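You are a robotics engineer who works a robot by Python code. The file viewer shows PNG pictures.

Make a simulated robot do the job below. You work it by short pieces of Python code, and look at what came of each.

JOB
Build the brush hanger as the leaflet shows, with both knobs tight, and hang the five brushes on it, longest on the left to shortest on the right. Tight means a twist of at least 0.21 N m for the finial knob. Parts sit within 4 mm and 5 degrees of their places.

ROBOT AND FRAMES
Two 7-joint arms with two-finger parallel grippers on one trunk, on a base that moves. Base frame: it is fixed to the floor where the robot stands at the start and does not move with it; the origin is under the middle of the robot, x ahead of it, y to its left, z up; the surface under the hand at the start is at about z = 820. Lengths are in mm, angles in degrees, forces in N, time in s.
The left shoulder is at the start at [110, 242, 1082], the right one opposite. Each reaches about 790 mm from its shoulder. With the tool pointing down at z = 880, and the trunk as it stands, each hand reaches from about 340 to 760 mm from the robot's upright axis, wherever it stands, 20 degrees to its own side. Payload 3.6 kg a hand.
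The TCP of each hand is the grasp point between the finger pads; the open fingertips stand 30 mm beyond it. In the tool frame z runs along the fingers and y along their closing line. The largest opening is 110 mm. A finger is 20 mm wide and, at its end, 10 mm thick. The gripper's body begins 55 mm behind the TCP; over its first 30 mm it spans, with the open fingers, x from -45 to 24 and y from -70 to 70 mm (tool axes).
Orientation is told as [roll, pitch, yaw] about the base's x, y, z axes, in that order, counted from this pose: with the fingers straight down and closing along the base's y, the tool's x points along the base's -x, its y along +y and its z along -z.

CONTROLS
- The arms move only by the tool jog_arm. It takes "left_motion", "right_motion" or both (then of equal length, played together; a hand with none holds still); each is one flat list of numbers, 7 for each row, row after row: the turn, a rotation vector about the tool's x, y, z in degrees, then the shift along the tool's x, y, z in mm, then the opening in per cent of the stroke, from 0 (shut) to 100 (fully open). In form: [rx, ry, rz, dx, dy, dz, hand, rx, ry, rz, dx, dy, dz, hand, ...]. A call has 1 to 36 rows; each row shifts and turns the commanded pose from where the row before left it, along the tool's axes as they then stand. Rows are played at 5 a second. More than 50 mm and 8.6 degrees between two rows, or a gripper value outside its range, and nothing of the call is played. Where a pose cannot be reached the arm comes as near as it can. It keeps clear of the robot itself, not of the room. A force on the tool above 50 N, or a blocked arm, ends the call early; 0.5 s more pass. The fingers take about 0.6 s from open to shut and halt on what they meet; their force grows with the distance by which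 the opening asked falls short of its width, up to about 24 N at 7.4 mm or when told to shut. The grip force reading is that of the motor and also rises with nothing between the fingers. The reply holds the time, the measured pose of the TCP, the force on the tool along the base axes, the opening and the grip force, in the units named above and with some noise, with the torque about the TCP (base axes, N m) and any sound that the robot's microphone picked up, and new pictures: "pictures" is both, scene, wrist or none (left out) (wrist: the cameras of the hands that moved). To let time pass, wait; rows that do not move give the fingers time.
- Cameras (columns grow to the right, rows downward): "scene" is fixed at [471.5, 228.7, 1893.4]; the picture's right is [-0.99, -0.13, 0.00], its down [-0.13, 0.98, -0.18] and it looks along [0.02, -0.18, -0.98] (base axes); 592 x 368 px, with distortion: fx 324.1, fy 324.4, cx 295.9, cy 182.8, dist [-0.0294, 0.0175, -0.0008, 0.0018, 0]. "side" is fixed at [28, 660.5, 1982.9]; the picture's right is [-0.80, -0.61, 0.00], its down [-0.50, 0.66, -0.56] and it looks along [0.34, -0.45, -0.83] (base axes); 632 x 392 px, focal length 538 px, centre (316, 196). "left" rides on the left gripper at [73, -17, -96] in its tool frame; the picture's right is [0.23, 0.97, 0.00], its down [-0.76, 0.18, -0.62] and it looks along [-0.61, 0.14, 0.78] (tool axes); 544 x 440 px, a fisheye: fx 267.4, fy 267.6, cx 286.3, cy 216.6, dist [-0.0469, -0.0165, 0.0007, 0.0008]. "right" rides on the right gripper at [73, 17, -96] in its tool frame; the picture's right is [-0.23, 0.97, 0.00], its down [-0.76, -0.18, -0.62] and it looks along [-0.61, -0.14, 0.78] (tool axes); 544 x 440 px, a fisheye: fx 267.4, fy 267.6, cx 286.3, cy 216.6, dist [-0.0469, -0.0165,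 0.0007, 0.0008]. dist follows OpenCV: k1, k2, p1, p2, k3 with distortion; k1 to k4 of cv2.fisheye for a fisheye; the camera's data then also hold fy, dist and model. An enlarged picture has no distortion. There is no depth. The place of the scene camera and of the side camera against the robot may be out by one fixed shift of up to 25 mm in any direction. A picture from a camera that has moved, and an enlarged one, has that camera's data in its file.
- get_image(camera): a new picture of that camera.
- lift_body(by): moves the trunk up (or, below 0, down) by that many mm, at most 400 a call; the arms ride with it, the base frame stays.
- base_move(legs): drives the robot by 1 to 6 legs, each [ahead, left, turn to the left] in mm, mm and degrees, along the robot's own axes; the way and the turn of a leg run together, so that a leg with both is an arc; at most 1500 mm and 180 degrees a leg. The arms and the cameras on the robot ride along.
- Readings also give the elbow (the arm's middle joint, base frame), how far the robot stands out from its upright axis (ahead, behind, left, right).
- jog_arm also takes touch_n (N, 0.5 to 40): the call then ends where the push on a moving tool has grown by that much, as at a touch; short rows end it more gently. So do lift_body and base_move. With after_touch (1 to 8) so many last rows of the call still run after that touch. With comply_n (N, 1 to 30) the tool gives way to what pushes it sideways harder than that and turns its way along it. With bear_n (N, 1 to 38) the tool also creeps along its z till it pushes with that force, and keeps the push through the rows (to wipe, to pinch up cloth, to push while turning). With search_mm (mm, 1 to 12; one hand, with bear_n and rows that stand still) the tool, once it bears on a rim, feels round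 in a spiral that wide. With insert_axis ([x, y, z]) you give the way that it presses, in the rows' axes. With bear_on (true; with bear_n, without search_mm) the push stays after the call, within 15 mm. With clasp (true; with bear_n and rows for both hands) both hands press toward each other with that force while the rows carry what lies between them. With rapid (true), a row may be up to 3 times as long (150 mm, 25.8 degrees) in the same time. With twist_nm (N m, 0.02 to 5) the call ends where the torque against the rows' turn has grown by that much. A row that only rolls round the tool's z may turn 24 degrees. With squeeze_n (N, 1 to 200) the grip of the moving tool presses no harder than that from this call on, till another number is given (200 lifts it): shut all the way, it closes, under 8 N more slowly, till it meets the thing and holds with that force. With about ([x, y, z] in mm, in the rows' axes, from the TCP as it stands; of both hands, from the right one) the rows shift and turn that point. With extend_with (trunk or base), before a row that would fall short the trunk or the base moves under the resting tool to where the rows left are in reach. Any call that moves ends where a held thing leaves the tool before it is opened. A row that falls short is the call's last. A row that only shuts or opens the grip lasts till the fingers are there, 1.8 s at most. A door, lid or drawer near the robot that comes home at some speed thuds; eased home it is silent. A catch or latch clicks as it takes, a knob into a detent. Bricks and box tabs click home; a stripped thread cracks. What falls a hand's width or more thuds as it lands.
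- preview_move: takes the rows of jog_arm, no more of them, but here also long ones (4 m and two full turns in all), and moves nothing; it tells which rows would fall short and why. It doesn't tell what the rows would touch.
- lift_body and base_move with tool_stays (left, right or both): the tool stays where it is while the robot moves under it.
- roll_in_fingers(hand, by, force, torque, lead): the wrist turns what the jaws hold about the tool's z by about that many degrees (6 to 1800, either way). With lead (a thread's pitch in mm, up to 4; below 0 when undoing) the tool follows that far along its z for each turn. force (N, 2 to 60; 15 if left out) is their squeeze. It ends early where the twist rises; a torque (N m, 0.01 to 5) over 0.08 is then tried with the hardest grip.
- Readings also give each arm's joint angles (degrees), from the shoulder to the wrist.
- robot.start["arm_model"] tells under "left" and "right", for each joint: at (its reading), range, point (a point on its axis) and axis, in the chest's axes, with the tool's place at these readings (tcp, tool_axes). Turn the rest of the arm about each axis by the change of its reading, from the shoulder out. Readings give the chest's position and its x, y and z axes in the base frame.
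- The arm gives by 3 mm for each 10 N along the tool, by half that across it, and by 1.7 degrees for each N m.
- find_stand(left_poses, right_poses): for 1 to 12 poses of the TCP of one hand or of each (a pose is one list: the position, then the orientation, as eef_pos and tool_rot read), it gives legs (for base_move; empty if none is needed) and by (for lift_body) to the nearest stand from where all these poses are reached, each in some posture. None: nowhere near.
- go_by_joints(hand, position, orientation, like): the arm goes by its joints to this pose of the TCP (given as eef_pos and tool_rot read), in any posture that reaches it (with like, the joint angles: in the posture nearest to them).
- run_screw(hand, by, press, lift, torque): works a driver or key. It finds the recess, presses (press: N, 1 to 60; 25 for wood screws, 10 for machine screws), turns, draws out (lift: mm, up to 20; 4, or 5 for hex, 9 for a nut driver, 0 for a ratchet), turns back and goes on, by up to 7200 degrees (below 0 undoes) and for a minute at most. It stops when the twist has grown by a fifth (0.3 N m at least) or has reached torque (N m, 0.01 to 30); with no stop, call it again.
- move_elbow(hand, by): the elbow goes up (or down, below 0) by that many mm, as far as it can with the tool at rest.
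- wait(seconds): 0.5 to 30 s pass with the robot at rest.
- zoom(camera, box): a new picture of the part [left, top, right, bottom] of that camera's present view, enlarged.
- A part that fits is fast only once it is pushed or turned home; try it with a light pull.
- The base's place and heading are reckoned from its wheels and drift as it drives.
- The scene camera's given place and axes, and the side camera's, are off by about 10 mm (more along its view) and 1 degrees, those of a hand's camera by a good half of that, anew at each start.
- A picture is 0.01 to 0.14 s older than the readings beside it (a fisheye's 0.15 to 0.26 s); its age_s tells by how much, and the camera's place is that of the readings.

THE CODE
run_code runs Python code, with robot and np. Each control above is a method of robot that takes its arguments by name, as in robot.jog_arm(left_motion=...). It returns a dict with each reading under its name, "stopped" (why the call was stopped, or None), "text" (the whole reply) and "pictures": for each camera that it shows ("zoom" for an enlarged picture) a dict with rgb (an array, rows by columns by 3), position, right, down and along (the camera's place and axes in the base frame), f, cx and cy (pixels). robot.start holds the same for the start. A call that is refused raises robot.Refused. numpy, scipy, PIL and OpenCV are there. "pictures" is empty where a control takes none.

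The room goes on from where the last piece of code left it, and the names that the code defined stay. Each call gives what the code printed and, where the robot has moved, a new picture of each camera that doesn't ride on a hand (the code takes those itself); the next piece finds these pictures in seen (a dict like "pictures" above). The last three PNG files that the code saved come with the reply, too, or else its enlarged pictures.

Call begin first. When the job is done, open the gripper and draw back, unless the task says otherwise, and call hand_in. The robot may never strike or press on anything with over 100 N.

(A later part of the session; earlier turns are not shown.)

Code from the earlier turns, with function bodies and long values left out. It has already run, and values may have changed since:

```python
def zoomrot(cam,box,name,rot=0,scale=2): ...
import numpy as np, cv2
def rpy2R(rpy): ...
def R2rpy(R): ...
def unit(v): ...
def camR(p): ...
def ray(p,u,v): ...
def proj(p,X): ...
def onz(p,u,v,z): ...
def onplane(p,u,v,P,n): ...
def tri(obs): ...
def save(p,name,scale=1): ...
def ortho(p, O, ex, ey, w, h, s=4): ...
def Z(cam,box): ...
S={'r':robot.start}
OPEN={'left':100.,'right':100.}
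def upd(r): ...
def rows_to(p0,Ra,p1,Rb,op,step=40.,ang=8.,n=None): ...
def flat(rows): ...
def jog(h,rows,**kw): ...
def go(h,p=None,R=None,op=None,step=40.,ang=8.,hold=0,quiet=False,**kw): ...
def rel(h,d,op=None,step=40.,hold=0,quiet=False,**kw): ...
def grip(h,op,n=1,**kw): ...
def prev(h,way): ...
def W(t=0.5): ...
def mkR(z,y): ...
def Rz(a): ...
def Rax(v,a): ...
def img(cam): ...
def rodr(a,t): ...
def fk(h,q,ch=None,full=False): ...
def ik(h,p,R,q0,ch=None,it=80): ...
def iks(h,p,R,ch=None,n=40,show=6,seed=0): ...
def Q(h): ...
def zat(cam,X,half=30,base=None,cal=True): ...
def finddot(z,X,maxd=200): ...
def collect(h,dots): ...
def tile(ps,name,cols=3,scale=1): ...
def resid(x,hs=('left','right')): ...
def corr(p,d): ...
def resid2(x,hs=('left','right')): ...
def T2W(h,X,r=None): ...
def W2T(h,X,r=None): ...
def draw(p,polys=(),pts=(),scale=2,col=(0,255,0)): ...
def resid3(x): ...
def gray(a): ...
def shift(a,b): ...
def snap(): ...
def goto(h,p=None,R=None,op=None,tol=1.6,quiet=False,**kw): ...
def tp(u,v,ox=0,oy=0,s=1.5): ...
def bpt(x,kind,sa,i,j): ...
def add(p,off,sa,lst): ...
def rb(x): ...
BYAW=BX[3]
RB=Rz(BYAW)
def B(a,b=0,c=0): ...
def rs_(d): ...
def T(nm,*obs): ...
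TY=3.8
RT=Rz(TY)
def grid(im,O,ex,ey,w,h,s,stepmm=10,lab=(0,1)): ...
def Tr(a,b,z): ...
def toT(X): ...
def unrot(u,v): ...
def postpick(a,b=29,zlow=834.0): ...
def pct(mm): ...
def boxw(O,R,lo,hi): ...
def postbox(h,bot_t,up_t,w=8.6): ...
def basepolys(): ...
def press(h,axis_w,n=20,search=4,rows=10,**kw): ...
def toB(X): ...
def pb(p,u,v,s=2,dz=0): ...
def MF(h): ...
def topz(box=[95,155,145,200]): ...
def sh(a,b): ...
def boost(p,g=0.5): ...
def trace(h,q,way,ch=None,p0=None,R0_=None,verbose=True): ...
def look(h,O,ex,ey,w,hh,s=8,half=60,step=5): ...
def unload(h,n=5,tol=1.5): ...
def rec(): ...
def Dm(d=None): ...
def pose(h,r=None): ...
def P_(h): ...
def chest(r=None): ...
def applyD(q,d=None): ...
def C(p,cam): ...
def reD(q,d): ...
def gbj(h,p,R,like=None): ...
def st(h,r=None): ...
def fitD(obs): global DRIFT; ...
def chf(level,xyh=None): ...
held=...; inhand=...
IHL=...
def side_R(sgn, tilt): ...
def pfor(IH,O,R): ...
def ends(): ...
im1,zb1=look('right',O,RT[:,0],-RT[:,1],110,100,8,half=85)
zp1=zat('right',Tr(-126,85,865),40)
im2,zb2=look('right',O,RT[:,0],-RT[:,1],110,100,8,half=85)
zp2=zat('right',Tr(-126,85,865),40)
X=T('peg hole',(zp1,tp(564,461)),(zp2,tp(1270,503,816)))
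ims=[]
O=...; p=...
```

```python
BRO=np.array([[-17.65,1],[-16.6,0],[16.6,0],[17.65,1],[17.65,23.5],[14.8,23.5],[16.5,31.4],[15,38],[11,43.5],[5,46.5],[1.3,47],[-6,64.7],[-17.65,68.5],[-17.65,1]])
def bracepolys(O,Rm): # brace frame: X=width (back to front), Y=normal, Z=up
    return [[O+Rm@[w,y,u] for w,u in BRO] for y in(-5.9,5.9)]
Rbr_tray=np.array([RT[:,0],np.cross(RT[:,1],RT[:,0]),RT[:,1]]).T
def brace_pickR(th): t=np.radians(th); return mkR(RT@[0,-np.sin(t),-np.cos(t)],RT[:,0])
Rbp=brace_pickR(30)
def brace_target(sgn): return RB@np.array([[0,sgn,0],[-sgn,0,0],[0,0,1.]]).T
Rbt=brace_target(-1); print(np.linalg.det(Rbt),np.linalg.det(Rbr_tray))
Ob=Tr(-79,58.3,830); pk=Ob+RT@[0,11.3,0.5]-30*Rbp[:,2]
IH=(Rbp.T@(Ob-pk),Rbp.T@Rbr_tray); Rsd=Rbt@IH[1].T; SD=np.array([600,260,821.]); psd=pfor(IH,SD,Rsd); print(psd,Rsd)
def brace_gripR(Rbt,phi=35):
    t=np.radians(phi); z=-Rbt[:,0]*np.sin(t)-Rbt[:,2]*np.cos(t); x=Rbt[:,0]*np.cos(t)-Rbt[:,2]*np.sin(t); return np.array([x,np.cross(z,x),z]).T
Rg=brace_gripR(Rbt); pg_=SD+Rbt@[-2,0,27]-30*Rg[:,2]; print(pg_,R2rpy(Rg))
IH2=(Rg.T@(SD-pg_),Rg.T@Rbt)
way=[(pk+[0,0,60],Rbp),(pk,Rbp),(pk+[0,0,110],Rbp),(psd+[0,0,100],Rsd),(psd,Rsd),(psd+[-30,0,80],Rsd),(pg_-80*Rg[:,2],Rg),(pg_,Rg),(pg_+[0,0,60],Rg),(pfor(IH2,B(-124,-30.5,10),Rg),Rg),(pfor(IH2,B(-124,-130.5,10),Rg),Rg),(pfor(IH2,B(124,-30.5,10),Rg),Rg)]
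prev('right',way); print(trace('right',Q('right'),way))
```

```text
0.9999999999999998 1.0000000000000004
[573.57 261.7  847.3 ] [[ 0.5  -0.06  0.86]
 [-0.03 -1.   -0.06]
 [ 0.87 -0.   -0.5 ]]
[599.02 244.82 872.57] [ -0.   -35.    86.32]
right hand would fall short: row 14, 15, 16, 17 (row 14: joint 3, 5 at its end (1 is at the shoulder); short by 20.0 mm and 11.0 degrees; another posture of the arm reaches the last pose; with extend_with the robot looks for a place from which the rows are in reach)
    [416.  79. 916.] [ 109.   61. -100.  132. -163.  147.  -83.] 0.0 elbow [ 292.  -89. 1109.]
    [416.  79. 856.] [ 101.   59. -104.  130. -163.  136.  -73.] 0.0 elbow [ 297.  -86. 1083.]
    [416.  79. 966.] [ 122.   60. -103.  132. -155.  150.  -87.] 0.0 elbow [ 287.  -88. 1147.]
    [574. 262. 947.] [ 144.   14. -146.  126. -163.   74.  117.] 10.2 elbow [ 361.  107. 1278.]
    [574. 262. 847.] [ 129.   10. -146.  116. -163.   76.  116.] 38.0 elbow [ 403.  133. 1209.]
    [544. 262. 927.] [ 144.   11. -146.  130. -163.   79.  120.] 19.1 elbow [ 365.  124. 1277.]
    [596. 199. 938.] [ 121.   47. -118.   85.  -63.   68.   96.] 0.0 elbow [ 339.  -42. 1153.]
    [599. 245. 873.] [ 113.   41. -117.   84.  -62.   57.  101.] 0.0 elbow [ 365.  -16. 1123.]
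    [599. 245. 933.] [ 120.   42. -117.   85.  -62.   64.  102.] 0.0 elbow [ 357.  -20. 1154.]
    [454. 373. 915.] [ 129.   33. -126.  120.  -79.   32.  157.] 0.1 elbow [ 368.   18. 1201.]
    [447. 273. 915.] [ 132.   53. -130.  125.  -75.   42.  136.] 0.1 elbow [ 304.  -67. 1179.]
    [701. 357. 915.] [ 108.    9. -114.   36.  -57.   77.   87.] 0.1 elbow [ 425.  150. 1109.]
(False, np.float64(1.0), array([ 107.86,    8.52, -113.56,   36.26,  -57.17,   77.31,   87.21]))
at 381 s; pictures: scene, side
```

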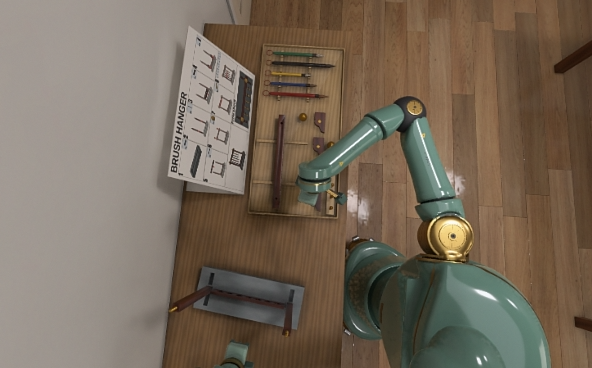

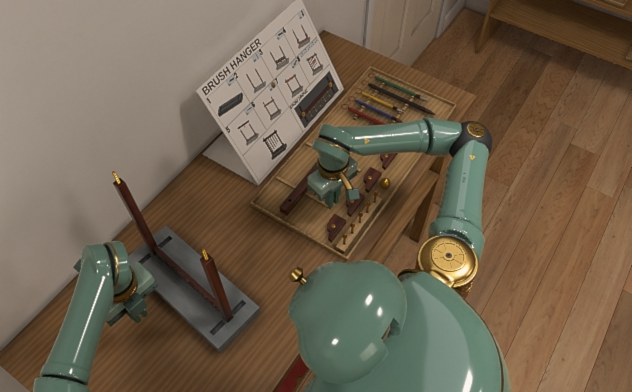

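```python
def braceway(bb,psi,SD,aslot):
    Ob=Tr(-79,bb,830); pk=Ob+RT@[0,11.3,0.5]-30*Rbp[:,2]
    IH=(Rbp.T@(Ob-pk),Rbp.T@Rbr_tray); Rs=Rz(psi)@Rbt; Rsd=Rs@IH[1].T; psd=pfor(IH,SD,Rsd)
    Rg1=Rz(psi)@Rg; pg_=SD+Rs@[-2,0,27]-30*Rg1[:,2]
    return [(pk+[0,0,60],Rbp),(pk,Rbp),(pk+[0,0,130],Rbp),(psd+[0,0,130],Rsd),(psd,Rsd),(psd-50*Rsd[:,2],Rsd),(psd+[0,0,110],Rsd),(pg_-90*Rg1[:,2],Rg1),(pg_,Rg1),(pg_+[0,0,70],Rg1),(pfor(IH2,B(aslot,-90,30),Rg),Rg),(pfor(IH2,B(aslot,-30.5,-10),Rg),Rg)]
for bb,asl in((-203.5,124),(-29,-124)):
  for psi in(30,45,60,90):
    way=braceway(bb,psi,np.array([560,270,821.]),asl); print(bb,psi,trace('right',Q('right'),way,verbose=False)[:2],end=' '); prev('right',way[:10])
```

```text
-203.5 30 (False, np.float64(1.0)) right hand would fall short: row 13, 14, 15, 16, 17, 18 (row 13: joint 1, 5 at its end (1 is at the shoulder); short by 6.0 mm and 1.0 degrees; another posture of the arm reaches the last pose; with extend_with the robot looks for a place from which the rows are in reach)
-203.5 45 (False, np.float64(1.0)) right hand would fall short: row 14, 15, 16, 24, 25, 26 (row 14: joint 1, 5 at its end (1 is at the shoulder); short by 8.0 mm and 0.0 degrees; another posture of the arm reaches the last pose; with extend_with the robot looks for a place from which the rows are in reach)
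-203.5 60 (False, np.float64(1.0)) right hand would fall short: row 18, 19, 20, 21, 22, 23, 24, 25 (row 18: joint 2, 5 at its end (1 is at the shoulder); short by 5.0 mm and 8.0 degrees; another posture of the arm reaches the last pose; with extend_with the robot looks for a place from which the rows are in reach)
-203.5 90 (False, np.float64(1.0)) right hand would fall short: row 21, 22, 23, 24, 25 (row 21: joint 1, 2 at its end (1 is at the shoulder); short by 11.0 mm and 17.0 degrees; another posture of the arm reaches the last pose; with extend_with the robot looks for a place from which the rows are in reach)
-29 30 (False, np.float64(1.0)) right hand would fall short: row 13, 14, 15, 16, 17, 18 (row 13: joint 5 at its end (1 is at the shoulder); short by 3.0 mm and 1.0 degrees; another posture of the arm reaches the last pose; with extend_with the robot looks for a place from which the rows are in reach)
-29 45 (True, np.float64(1.0)) every row is in reach
-29 60 (True, np.float64(1.0)) every row is in reach
-29 90 (False, np.float64(1.0)) right hand would fall short: row 23, 24 (row 23: the arm is stretched; short by 8.0 mm and 11.0 degrees; another posture of the arm reaches the last pose; with extend_with the robot looks for a place from which the rows are in reach)
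at 381 s; pictures: scene, side
```

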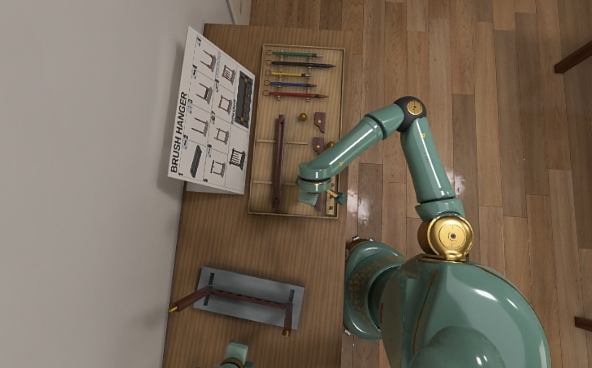

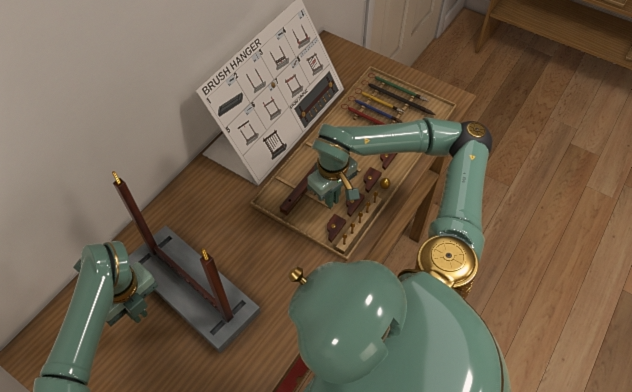

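```python
def braceway(bb,psi,SD,aslot):
    Ob=Tr(-79,bb,830); pk=Ob+RT@[0,11.3,0.5]-30*Rbp[:,2]
    IH=(Rbp.T@(Ob-pk),Rbp.T@Rbr_tray); Rs=Rz(psi)@Rbt; Rsd=Rs@IH[1].T; psd=pfor(IH,SD,Rsd)
    Rg1=Rz(psi)@Rg; pg_=SD+Rs@[-2,0,27]-30*Rg1[:,2]
    return [(pk+[0,0,70],Rbp),(pk,Rbp),(pk+[0,0,110],Rbp),([500,100,980],rpy2R([0,0,-100])),(psd+[0,0,110],Rsd),(psd,Rsd),(psd-45*Rsd[:,2],Rsd),(psd-45*Rsd[:,2]+[0,0,100],Rsd),(SD+[0,-30,160],rpy2R([0,0,psi+BYAW-230])),(pg_-80*Rg1[:,2],Rg1),(pg_,Rg1),(pg_+[0,0,70],Rg1),(pfor(IH2,B(aslot,-90,30),Rg),Rg),(pfor(IH2,B(aslot,-30.5,-10),Rg),Rg)]
for bb,asl in((-203.5,124),(-29,-124)):
  for psi in(45,60):
    way=braceway(bb,psi,np.array([540,260,821.]),asl); print(bb,psi,trace('right',Q('right'),way,verbose=(psi==60))[:2],end=' '); prev('right',way[:11])
```

```text
-203.5 45 (False, np.float64(1.0)) every row is in reach
    [ 433. -182.  926.] [  96.   90.  -84.  107. -159.  118. -117.] 0.0 elbow [ 143. -145. 1096.]
    [ 433. -182.  856.] [  90.   89.  -90.  105. -155.  103. -104.] 0.0 elbow [ 151. -144. 1088.]
    [ 433. -182.  966.] [ 101.   90.  -81.  107. -163.  127. -126.] 1.1 elbow [ 144. -145. 1100.]
    [500 100 980] [  94.   59.  -64.  108. -143.  139.  -85.] 0.0 elbow [ 297.  -85. 1078.]
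    [525. 238. 957.] [  37.   41.  -12.  125. -131.   82.  -38.] 0.0 elbow [236. -32. 888.]
    [525. 238. 847.] [  23.   36.  -13.  117. -130.   70.  -49.] 0.1 elbow [184. -13. 850.]
    [504. 206. 870.] [  18.   42.   -6.  122. -124.   71.  -50.] 0.0 elbow [163. -39. 866.]
    [504. 206. 970.] [  32.   47.   -5.  128. -123.   82.  -39.] 0.0 elbow [210. -58. 901.]
    [540. 230. 981.] [  94.   35.  -63.   98. -154.  146.   -5.] 0.0 elbow [ 382.   11. 1066.]
    [591. 226. 938.] [  93.   22.  -65.   49. -147.  157.   -0.] 0.0 elbow [ 409.   75. 1056.]
    [553. 252. 873.] [  78.   24.  -53.   66. -150.  150.   14.] 0.1 elbow [387.  64. 986.]
    [553. 252. 943.] [  87.   25.  -56.   67. -148.  158.   13.] 0.0 elbow [ 397.   57. 1027.]
    [697. 297. 935.] [  84.    6.  -22.   44. -163.  121.   72.] 0.0 elbow [ 414.  145. 1016.]
    [701. 357. 895.] [  83.   -2.  -21.   35. -163.  110.   76.] 0.1 elbow [ 413.  188. 1013.]
-203.5 60 (False, np.float64(1.0)) every row is in reach
-29 45 (True, np.float64(1.0)) every row is in reach
    [421.  -8. 926.] [ 115.   75. -104.  129. -163.  139.  -96.] 0.0 elbow [ 221. -127. 1112.]
    [421.  -8. 856.] [ 103.   74. -105.  127. -163.  126.  -84.] 0.0 elbow [ 229. -124. 1088.]
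    [421.  -8. 966.] [ 125.   75. -106.  128. -163.  147. -104.] 0.1 elbow [ 219. -126. 1128.]
    [500 100 980] [ 105.   61.  -78.  108. -131.  128.  -77.] 0.0 elbow [ 291.  -90. 1107.]
    [525. 238. 957.] [  56.   63.  -42.  125. -112.   51.  -20.] 0.0 elbow [ 236. -102.  994.]
    [525. 238. 847.] [  43.   60.  -47.  117. -113.   37.  -28.] 0.1 elbow [218. -92. 955.]
    [504. 206. 870.] [  40.   69.  -44.  122. -103.   34.  -31.] 0.0 elbow [ 192. -117.  990.]
    [504. 206. 970.] [  52.   73.  -38.  128. -101.   47.  -25.] 0.1 elbow [ 201. -125. 1023.]
    [540. 230. 981.] [ 102.   38.  -75.   98. -137.  132.    6.] 0.0 elbow [ 378.    1. 1099.]
    [591. 226. 938.] [  98.   24.  -77.   49. -127.  145.    8.] 0.0 elbow [ 409.   70. 1075.]
    [553. 252. 873.] [  85.   27.  -68.   66. -128.  135.   24.] 0.1 elbow [ 391.   50. 1014.]
    [553. 252. 943.] [  93.   28.  -69.   67. -126.  143.   24.] 0.0 elbow [ 398.   45. 1052.]
    [450. 313. 935.] [  54.   30.  -30.  124. -147.  125.  117.] 0.0 elbow [314.  26. 903.]
    [454. 373. 895.] [  52.   22.  -38.  120. -154.  120.  121.] 0.0 elbow [316.  70. 880.]
-29 60 (True, np.float64(1.0)) every row is in reach
at 381 s; pictures: scene, side
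```

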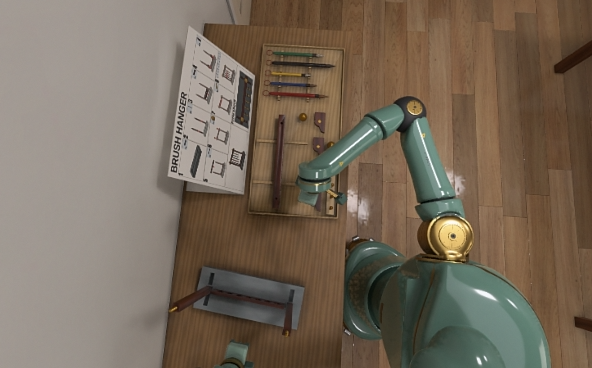

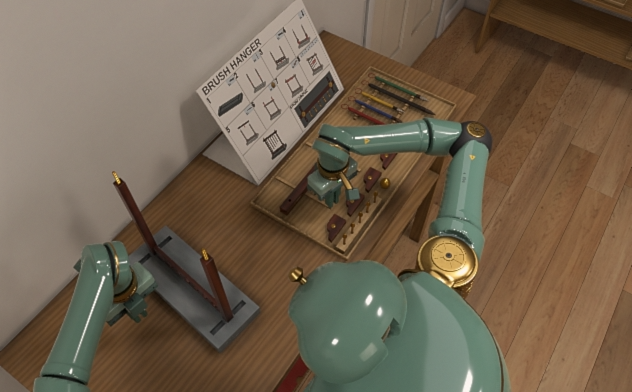

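```python
def sq(h): print('   q',Q(h),'elbow',S['r'][h+'_elbow'])
bb=-29; Ob=Tr(-79,bb,830); pk=Ob+RT@[0,11.3,0.5]-30*Rbp[:,2]
go('right',pk+[0,0,110],rpy2R([0,0,-80]),op=pct(44),quiet=True)
goto('right',pk+[0,0,28],Rbp,step=20); sq('right')
O=Tr(-79,bb+30,836); im,z=look('right',O,RT[:,0],-RT[:,1],90,100,8,half=100); save(im,'a.png'); print(toT(T2W('right',[0,0,30])))
```

```text
right t 385.9 pos [421.4  -8.8 885.1] rot [  0.  -30.2 -86. ] F [0.7, -0.6, -0.5] M [0.0, 0.01, -0.01] open 43.9 grip 0.1 stopped: None
   q [ 108.8   74.8 -105.3  128.2 -162.8  131.5  -88.7] elbow [220.7, -126.9, 1097.6]
[-78.96 -18.66 859.17]
at 386 s; pictures: scene, side, a.png
```

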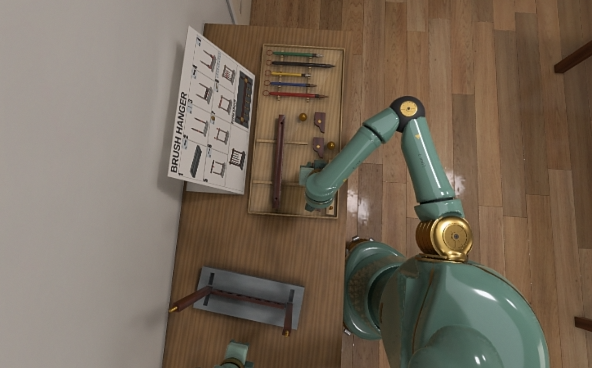

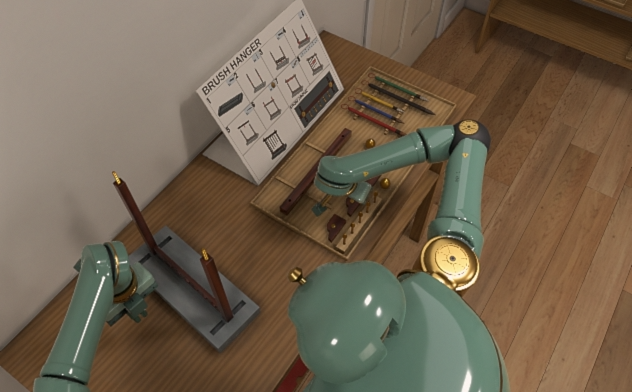

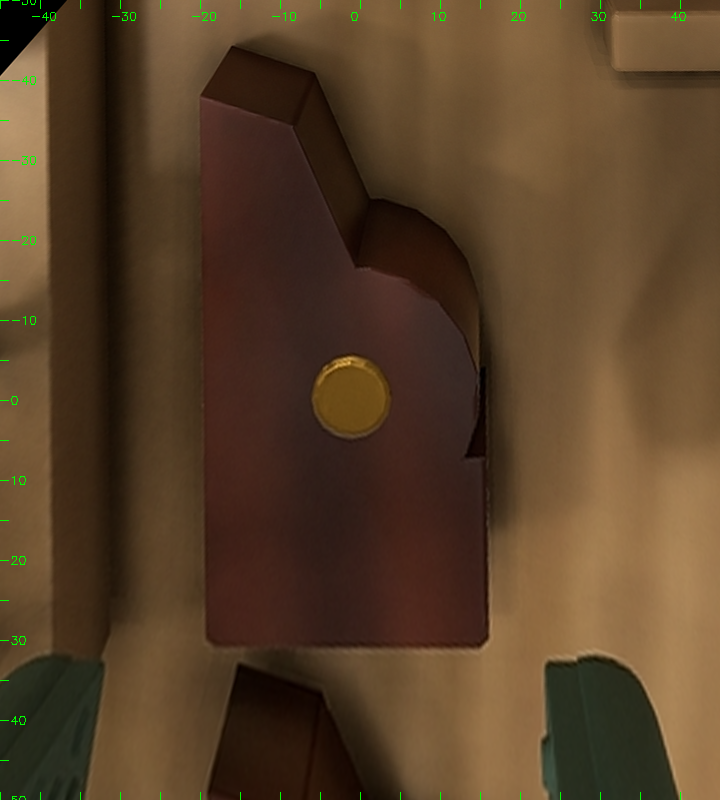

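```python
def pick_brace(Ob,Rq,tip_u,tipz,da=0.9):
    pk=np.array(Ob)+RT@[da,tip_u,0]; pk[2]=tipz; pk=pk-30*Rq[:,2]
    go('right',pk+[0,0,18],Rq,hold=1,quiet=True)
    r=go('right',pk,Rq,step=4,hold=1,touch_n=4)
    if P_('right')[2]>pk[2]+3: return None
    if r['stopped']: rel('right',[0,0,1],quiet=True)
    grip('right',0,n=2); W(0.5); st('right')
    IH=inhand('right',Ob,Rbr_tray)
    rel('right',[0,0,35],step=10,hold=2)
    O,Rm=held('right',IH); z=zat('right',O+Rm@[0,0,32],75); save(draw(z,bracepolys(O,Rm),scale=1.6),'a.png')
    return IH
IH=pick_brace(Tr(-80.7,-29.8,830),Rbp,11.5,830.5)
```

```text
right t 388.0 pos [420.1  -9.3 856.5] rot [ -0.2 -30.2 -86.6] F [1.5, 0.8, -0.1] M [0.0, 0.04, -0.02] open 43.9 grip 0.2 stopped: None
right t 388.8 pos [422.3  -9.  856.1] rot [ -0.2 -30.2 -86.6] F [0.2, -0.3, 2.1] M [0.02, 0.0, -0.02] open 35.2 grip 24.4 stopped: None
right t 389.3 pos [422.3  -9.  856.1] rot [ -0.2 -30.2 -86.6] F [-1.0, -0.5, 1.5] M [0.01, -0.03, 0.0] open 35.2 grip 24.5 stopped: None
right t 390.6 pos [420.5 -10.  892.8] rot [ -0.2 -30.1 -86.5] F [0.1, -0.6, 0.4] M [0.0, -0.04, 0.01] open 35.2 grip 23.6 stopped: None
at 391 s; pictures: scene, side, a.png
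```

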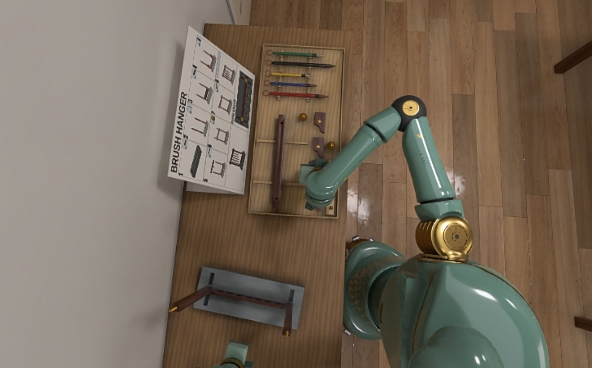

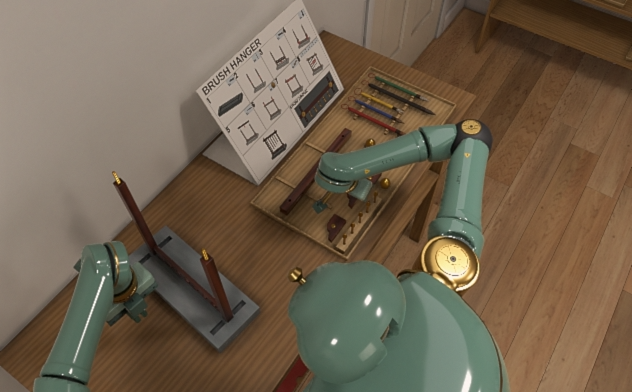

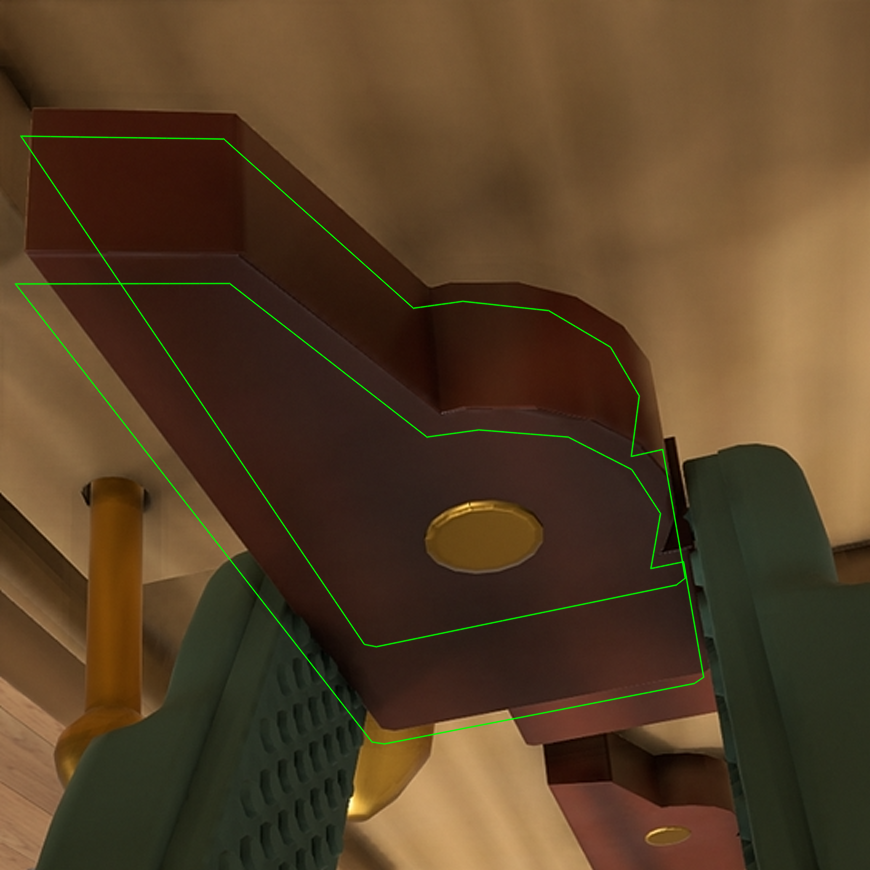

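```python
IH[0][1]=0
psi=50; SD=np.array([580,288,821.]); Rs=Rz(psi)@Rbt; Rsd=Rs@IH[1].T; psd=pfor(IH,SD,Rsd)
p,R=pose('right')
go('right',p+[0,0,75],step=25,quiet=True)
go('right',[500,100,980],rpy2R([0,0,-100]),quiet=True)
go('right',psd+[0,0,110],Rsd,ang=6); sq('right')
go('right',psd+[0,0,40],Rsd,step=20); sq('right')
```

```text
right t 396.1 pos [563.6 268.5 955.8] rot [  -0.8   59.8 -134.1] F [-0.1, -0.2, 0.5] M [0.0, -0.03, 0.02] open 35.2 grip 24.2 stopped: None
   q [  71.7   58.   -61.9  122.1 -132.9   47.7    7.4] elbow [280.2, -84.4, 1013.9]
right t 397.4 pos [562.  268.2 887.2] rot [  -0.7   59.7 -134.1] F [0.5, -0.9, -0.4] M [0.0, -0.02, 0.0] open 35.2 grip 23.8 stopped: None
   q [  63.5   56.7  -64.8  118.4 -138.9   38.7    9.4] elbow [271.5, -77.2, 987.4]
at 397 s; pictures: scene, side
```

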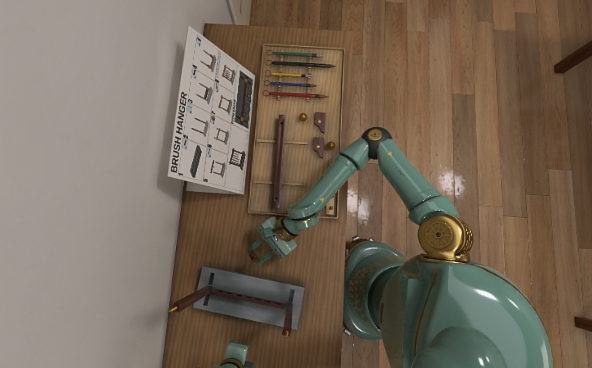

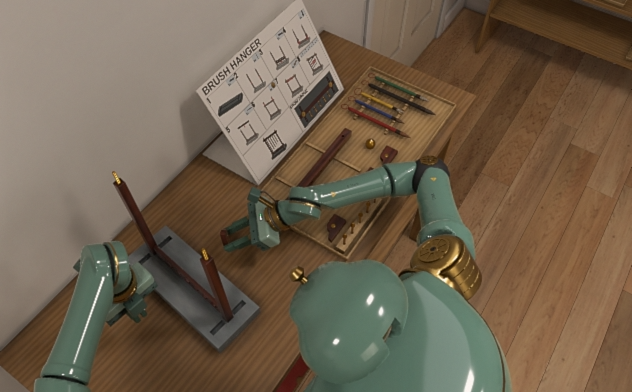

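```python
upd(robot.move_elbow(hand='right',by=90)); sq('right')
def setdown(psd,Rsd):
    goto('right',psd+[0,0,10],Rsd,step=12,quiet=True)
    r=rel('right',[0,0,-16],step=1.5,touch_n=3); sq('right')
    return r
r=setdown(psd,Rsd)
O,Rm=held('right',IH); print(O,Rm[:,2])
save(zat('side',O+[0,0,20],30),'a.png',1.5)
```

```text
q [  98.5   58.2 -107.8  118.3 -156.6   22.1   49.8] elbow [299.4, -81.5, 1078.7]
right t 402.8 pos [562.3 268.6 847. ] rot [  -1.6   59.9 -134.8] F [0.4, 0.3, -0.6] M [0.01, 0.01, 0.0] open 35.2 grip 23.9 stopped: stopped in row 8 (right hand): the force on the tool changed by as much as was asked; the commanded pose now lies on the row's line, as far along as the tool got
   q [  78.5   57.4  -90.4  114.5 -151.9   23.8   34.3] elbow [287.0, -79.3, 1021.9]
[580.01 287.85 821.06] [ 0. -0.  1.]
at 403 s; pictures: scene, side, a.png
```

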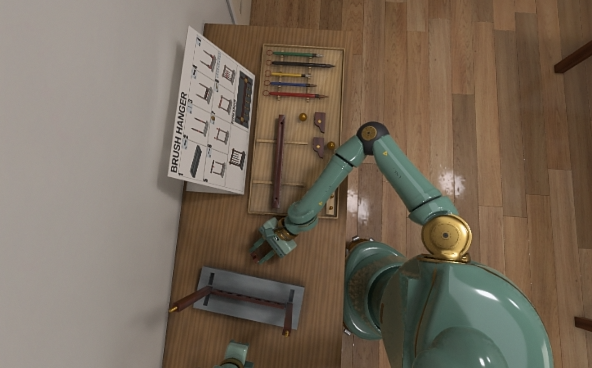

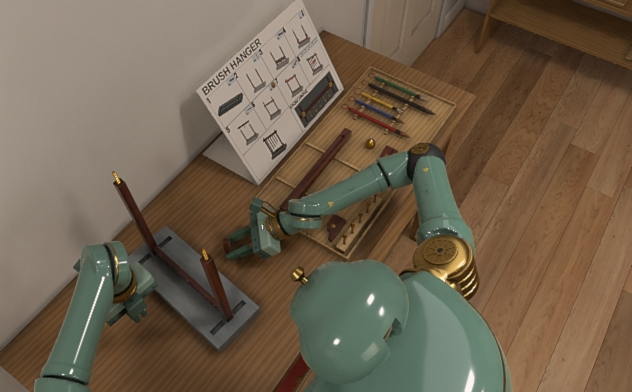

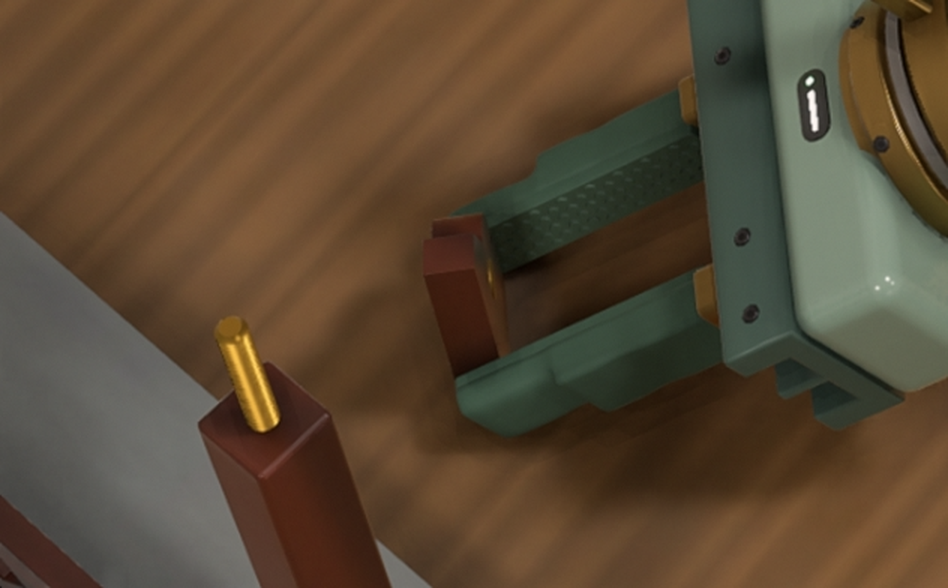

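```python
def release_and_turn(IH,psi):
    O,Rm=held('right',IH)
    r=jog('right',[[0,0,0,0,0,0,pct(w)] for w in(30,34,38,42,48,55)]); OPEN['right']=pct(55)
    p,R=pose('right'); go('right',p-40*R[:,2]+[0,0,8],step=10,quiet=True)
    z=zat('right',O+[0,0,30],60); a=draw(z,bracepolys(O,Rm),scale=1.4)
    p,R=pose('right'); go('right',p+[0,0,90],step=25,quiet=True)
    go('right',O+[0,-30,160],rpy2R([0,0,psi+BYAW-230]),op=pct(36),quiet=True); sq('right')
    Rs=Rz(psi)@Rbt; Rg1=Rz(psi)@Rg; O[2]=821
    pg_=O+Rs@[-2,0,27]-30*Rg1[:,2]
    goto('right',pg_-55*Rg1[:,2],Rg1,step=25); sq('right')
    z=zat('right',O+[0,0,25],50); b=draw(z,bracepolys(O,Rs),scale=1.4)
    tile([a,b],'a.png',2); return O,Rs,Rg1,z
Os,Rs,Rg1,z=release_and_turn(IH,psi)
```

```text
q [ 120.3   28.8 -103.1   84.1 -107.8  105.2   24. ] elbow [387.9, 43.0, 1176.1]
right t 412.1 pos [613.6 255.5 917.9] rot [  0.1 -34.9 136.3] F [-0.1, 0.7, 0.3] M [0.0, -0.02, -0.01] open 35.7 grip 0.0 stopped: None
   q [ 104.6   18.9 -101.3   41.7  -90.7  121.2   25.2] elbow [416.9, 93.6, 1106.5]
at 412 s; pictures: scene, side, a.png
```

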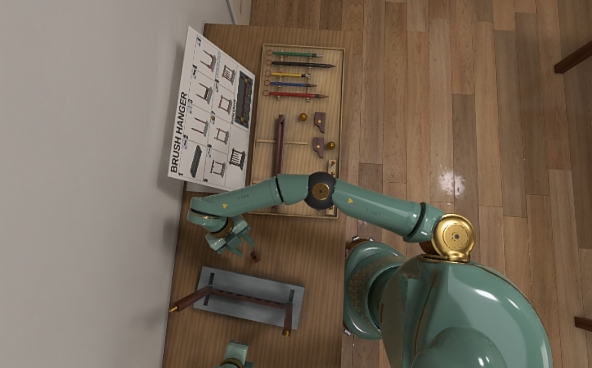

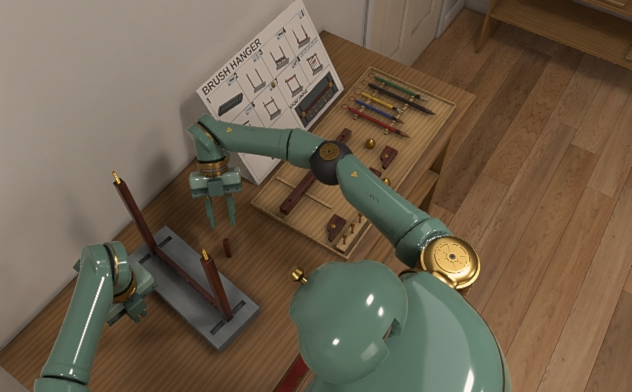

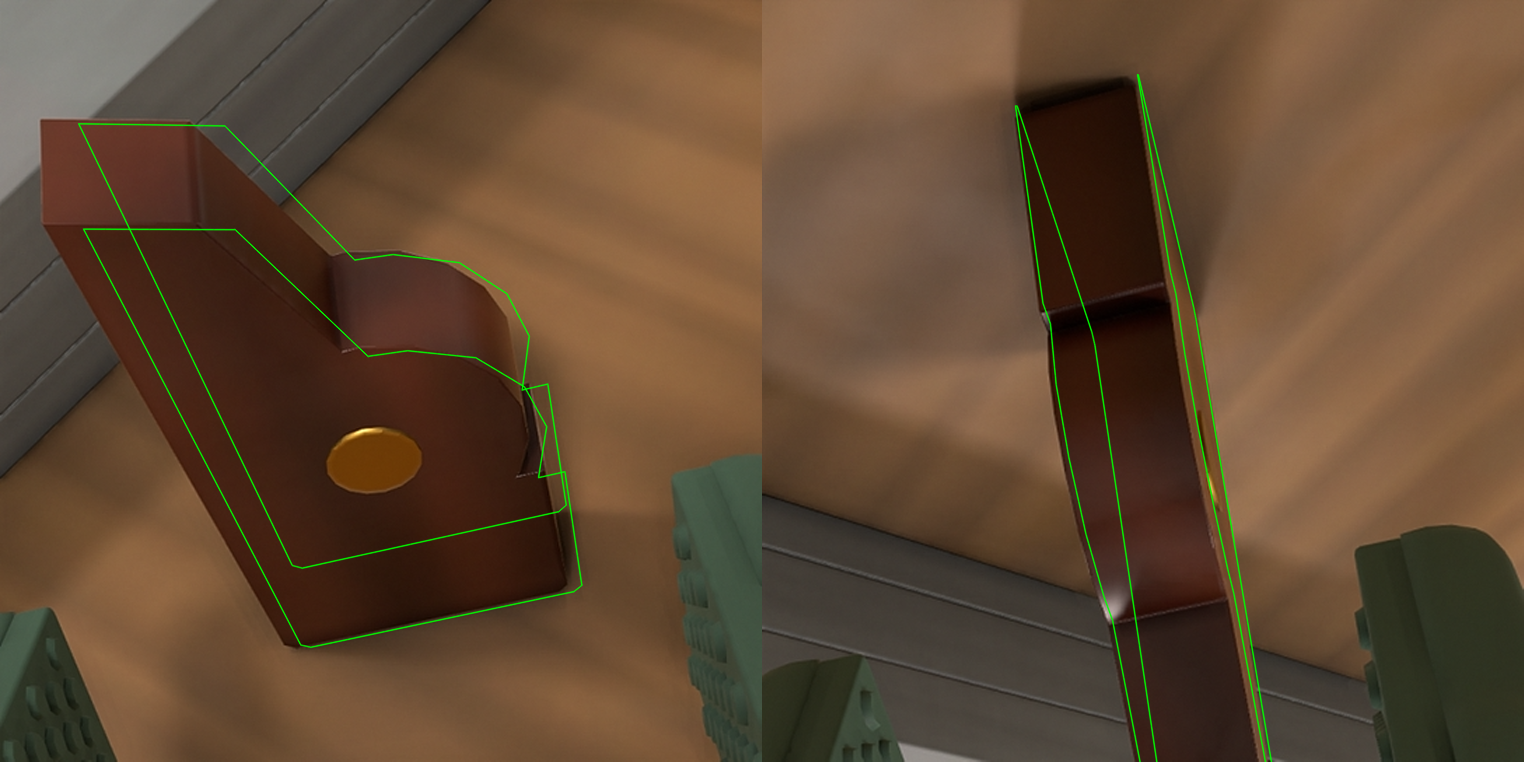

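```python
def regrip(Os,Rs,Rg1):
    pg_=Os+Rs@[-2,0,27]-30*Rg1[:,2]
    r=go('right',pg_,Rg1,step=8,hold=1,touch_n=3)
    if r['stopped']: return None
    goto('right',pg_,Rg1,tol=1.3,quiet=True)
    grip('right',0,n=2); W(0.5); st('right')
    IH=inhand('right',Os,Rs); IH[0][1]=0
    z=zat('right',Os+Rs@[15,0,15],40); O,Rm=held('right',IH); a=draw(z,bracepolys(O,Rm),scale=1.4)
    rel('right',[0,0,55],step=12,quiet=True)
    return IH,a
Os=Os+Rs@[-2,0,0]
IH2,a=regrip(Os,Rs,Rg1)
Rg2=Rbt@IH2[1].T
prev('right',[(pfor(IH2,B(-124,-90,30),Rg2),Rg2),(pfor(IH2,B(-124,-30.5,-10),Rg2),Rg2)])
go('right',pfor(IH2,B(-124,-90,30),Rg2),Rg2,step=25,ang=6); sq('right')
O,Rm=held('right',IH2); z=zat('right',O+Rm@[15,0,15],40); b=draw(z,bracepolys(O,Rm),scale=1.4); tile([a,b],'a.png',2)
```

```text
right t 414.7 pos [589.  278.2 873.3] rot [  0.  -34.9 136.4] F [0.3, 0.6, 0.0] M [0.03, -0.01, 0.0] open 35.7 grip 0.0 stopped: None
right t 417.8 pos [590.8 277.9 870.8] rot [ -0.1 -35.3 136.4] F [0.2, -1.0, 0.2] M [0.0, -0.01, 0.04] open 11.5 grip 23.3 stopped: None
right t 418.3 pos [590.8 277.9 870.8] rot [ -0.1 -35.3 136.4] F [0.5, 0.7, -0.2] M [0.0, -0.01, -0.03] open 11.5 grip 23.8 stopped: None
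every row is in reach
right t 422.1 pos [450.8 314.  931.7] rot [ -0.2 -35.6  86.3] F [-1.1, 0.0, 0.1] M [0.0, 0.0, 0.01] open 11.5 grip 24.0 stopped: None
   q [  95.1   52.3  -83.1  124.  -103.3   68.9  144. ] elbow [323.0, -60.4, 1075.5]
at 422 s; pictures: scene, side, a.png
```

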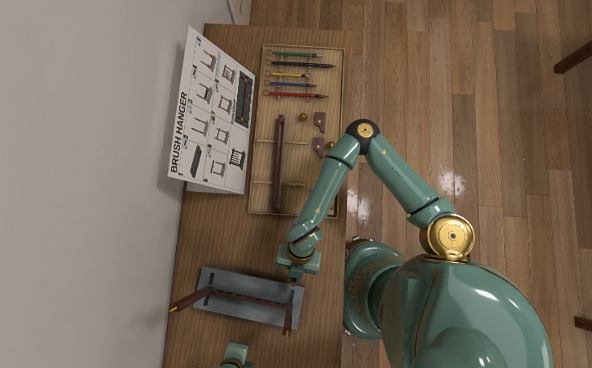

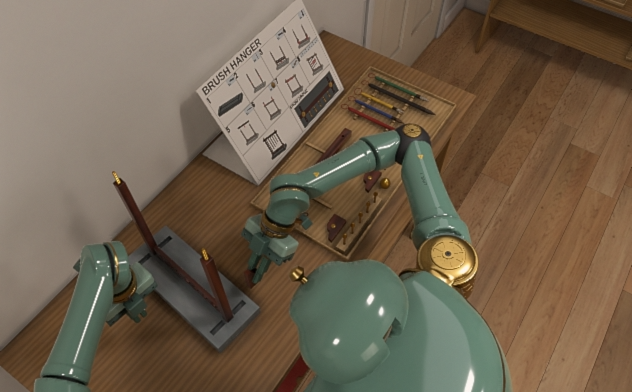

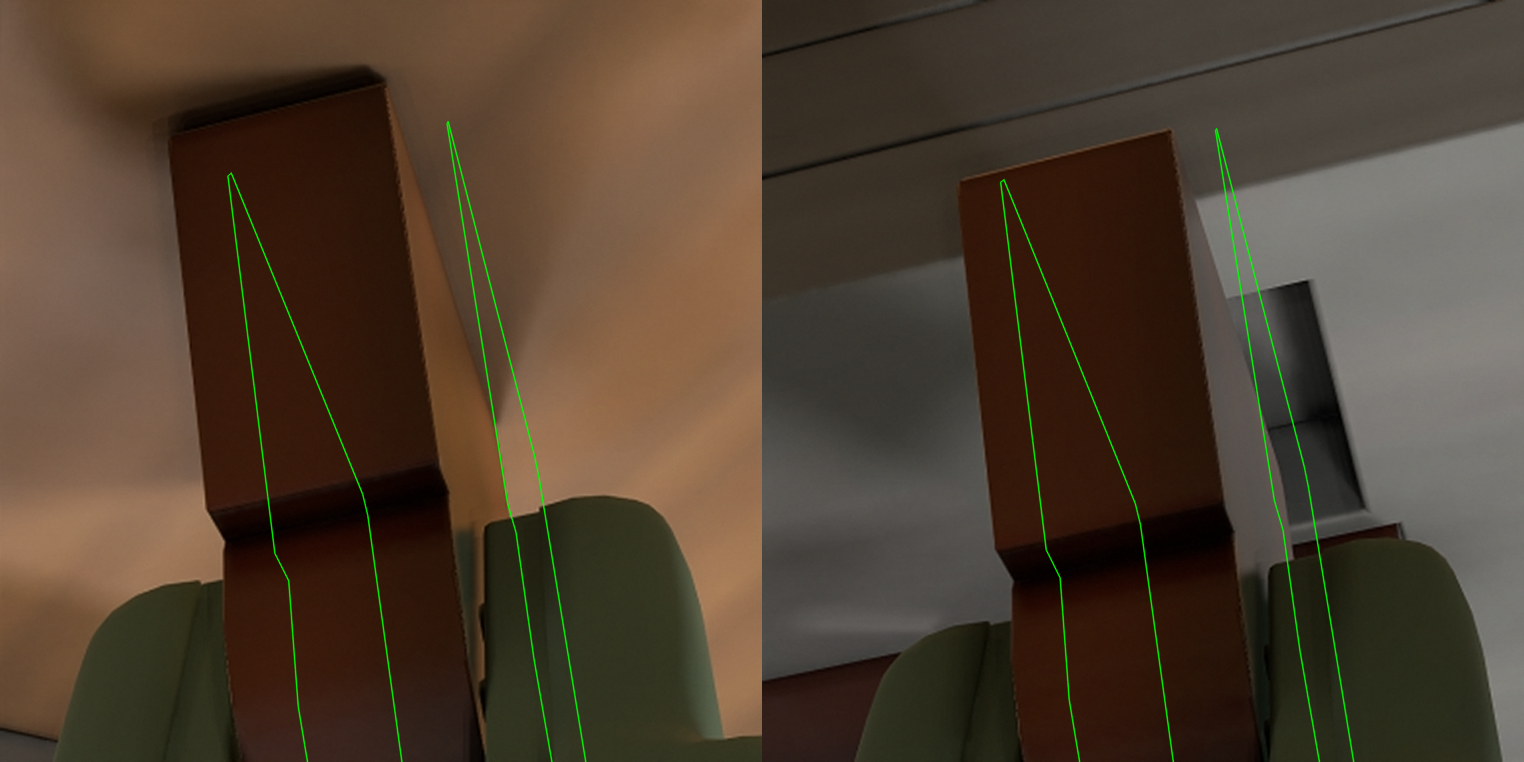

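```python
MOUNT={'left':np.array([73,-17,-96.]),'right':np.array([73,17,-96.])}
O_=B(-124,-55,0)
def snap(): 
    z=zat('right',B(-135,-45,0),45); return ortho(z,B(-140,-50,0),[1,0,0],[0,1,0],30,36,5)
for d in ([0,0,0],[1,0,0],[-1,0,0],[0,1,0],[0,-1,0],[0,0,1],[0,0,-1],[0,0,0]):
    rel('right',d,quiet=True,hold=2); a=np.array(S['r']['right_eef_pos']); W(0.5); b=np.array(S['r']['right_eef_pos'])
    p=img('right'); R=rpy2R(S['r']['right_tool_rot'])
    print(d,a,b,'cam in tool',R.T@(p['position']-b),'fk',fk('right',Q('right'))[0]-P_('right'))
```

```text
[0, 0, 0] [449.9 313.4 931.8] [449.9 313.4 931.8] cam in tool [ 70.5   16.05 -95.32] fk [-1.36  0.27  2.69]
[1, 0, 0] [450.6 314.4 932.6] [450.7 314.3 932.6] cam in tool [ 71.73  16.78 -95.73] fk [-0.81 -0.24  1.08]
[-1, 0, 0] [450.4 316.2 932. ] [450.4 316.2 932.1] cam in tool [ 73.79  17.48 -95.84] fk [-0.98 -1.28  1.11]
[0, 1, 0] [450.2 317.  931.8] [450.2 317.  931.8] cam in tool [ 73.23  17.91 -95.81] fk [-1.4  -1.3   1.45]
[0, -1, 0] [449.8 313.7 932.1] [449.8 313.7 932.1] cam in tool [ 71.69  17.72 -94.85] fk [-0.06  0.    1.57]
[0, 0, 1] [449.4 313.6 932.5] [449.5 313.6 932.5] cam in tool [ 71.77  17.72 -94.9 ] fk [-0.85  0.24  1.11]
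[0, 0, -1] [449.5 314.1 931.9] [449.5 314.1 932. ] cam in tool [ 70.95  17.44 -95.18] fk [-1.06 -0.57  1.14]
[0, 0, 0] [449.5 314.1 932. ] [449.5 314.1 932. ] cam in tool [ 70.95  17.44 -95.18] fk [-1.06 -0.57  1.14]
at 432 s; pictures: scene, side
```

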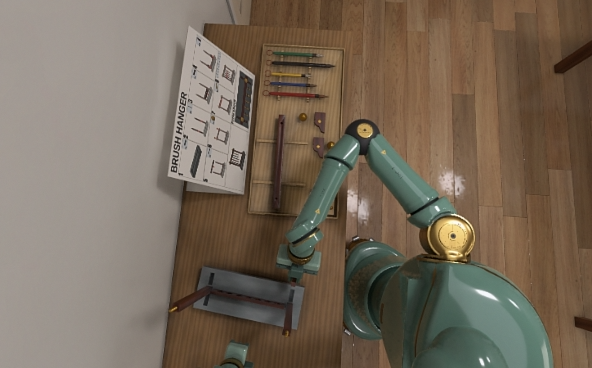

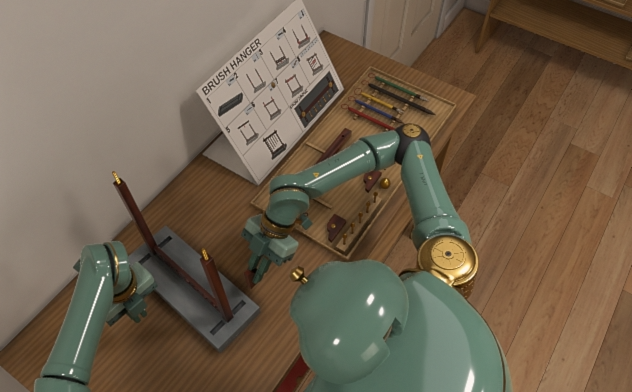

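```python
b0=C(img('right'),'right'); u,v=proj(b0,B(-148,-40,0))[0]; box=[u-30,v-30,u+30,v+30]
z0=C(Z('right',box),'right'); save(z0,'a.png')
Oq=B(-150,-45,0)
def orth(z): return ortho({**z0,'rgb':z['rgb']},Oq,RB[:,0],RB[:,1],26,44,8)
ref=orth(z0); save(ref,'b.png'); cam0=z0['position']; e0=P_('right'); f0=fk('right',Q('right'))[0]; cmd=np.zeros(3); out=[]
for d in ([1,0,0],[-1,0,0],[-1,0,0],[1,0,0],[0,1,0],[0,-1,0],[0,-1,0],[0,1,0],[.5,0,0],[-.5,0,0]):
    rel('right',RB@d,quiet=True,hold=3); cmd+=d
    z=C(Z('right',box),'right'); true=-shift(ref,orth(z))/8
    row=np.r_[cmd[:2],true,(RB.T@(z['position']-cam0))[:2],(RB.T@(P_('right')-e0))[:2],(RB.T@(fk('right',Q('right'))[0]-f0))[:2]]; out.append(row); print(row)
out=np.array(out)
for nm,k in(('cmd',0),('cam',4),('eef',6),('fk',8)): print(nm,(out[:,k:k+2]-out[:,2:4]).std(0))
```

```text
[ 1.    0.    0.87  0.3   2.48 -0.65  1.3  -0.02  1.    0.32]
[ 0.    0.    0.25 -0.68  0.63 -0.37 -0.01  0.2   0.51  0.4 ]
[-1.    0.   -1.06 -0.27 -1.28 -2.09 -0.95 -0.76 -1.1  -0.18]
[ 0.    0.   -0.22  0.39  0.07  0.89 -0.36 -0.62  0.08 -0.05]
[0.   1.   0.03 0.08 1.12 0.07 0.74 0.95 0.1  1.19]
[ 0.    0.   -0.26 -1.04 -0.97 -0.17 -0.29 -0.12 -0.38 -0.51]
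[ 0.   -1.    0.01 -2.65 -0.44 -2.34  0.61 -1.76  0.52 -1.73]
[ 0.    0.    0.53 -0.73  1.74 -2.1   0.74 -0.65  0.41 -0.16]
[ 0.5   0.    0.54 -0.89  1.75 -2.2   0.75 -0.75  0.43 -0.26]
[ 0.    0.    0.51 -0.86  1.75 -2.2   0.75 -0.75  0.43 -0.25]
cmd [0.26 0.59]
cam [0.78 0.92]
eef [0.3  0.64]
fk [0.2  0.47]
at 441 s; pictures: scene, side, a.png, b.png
```

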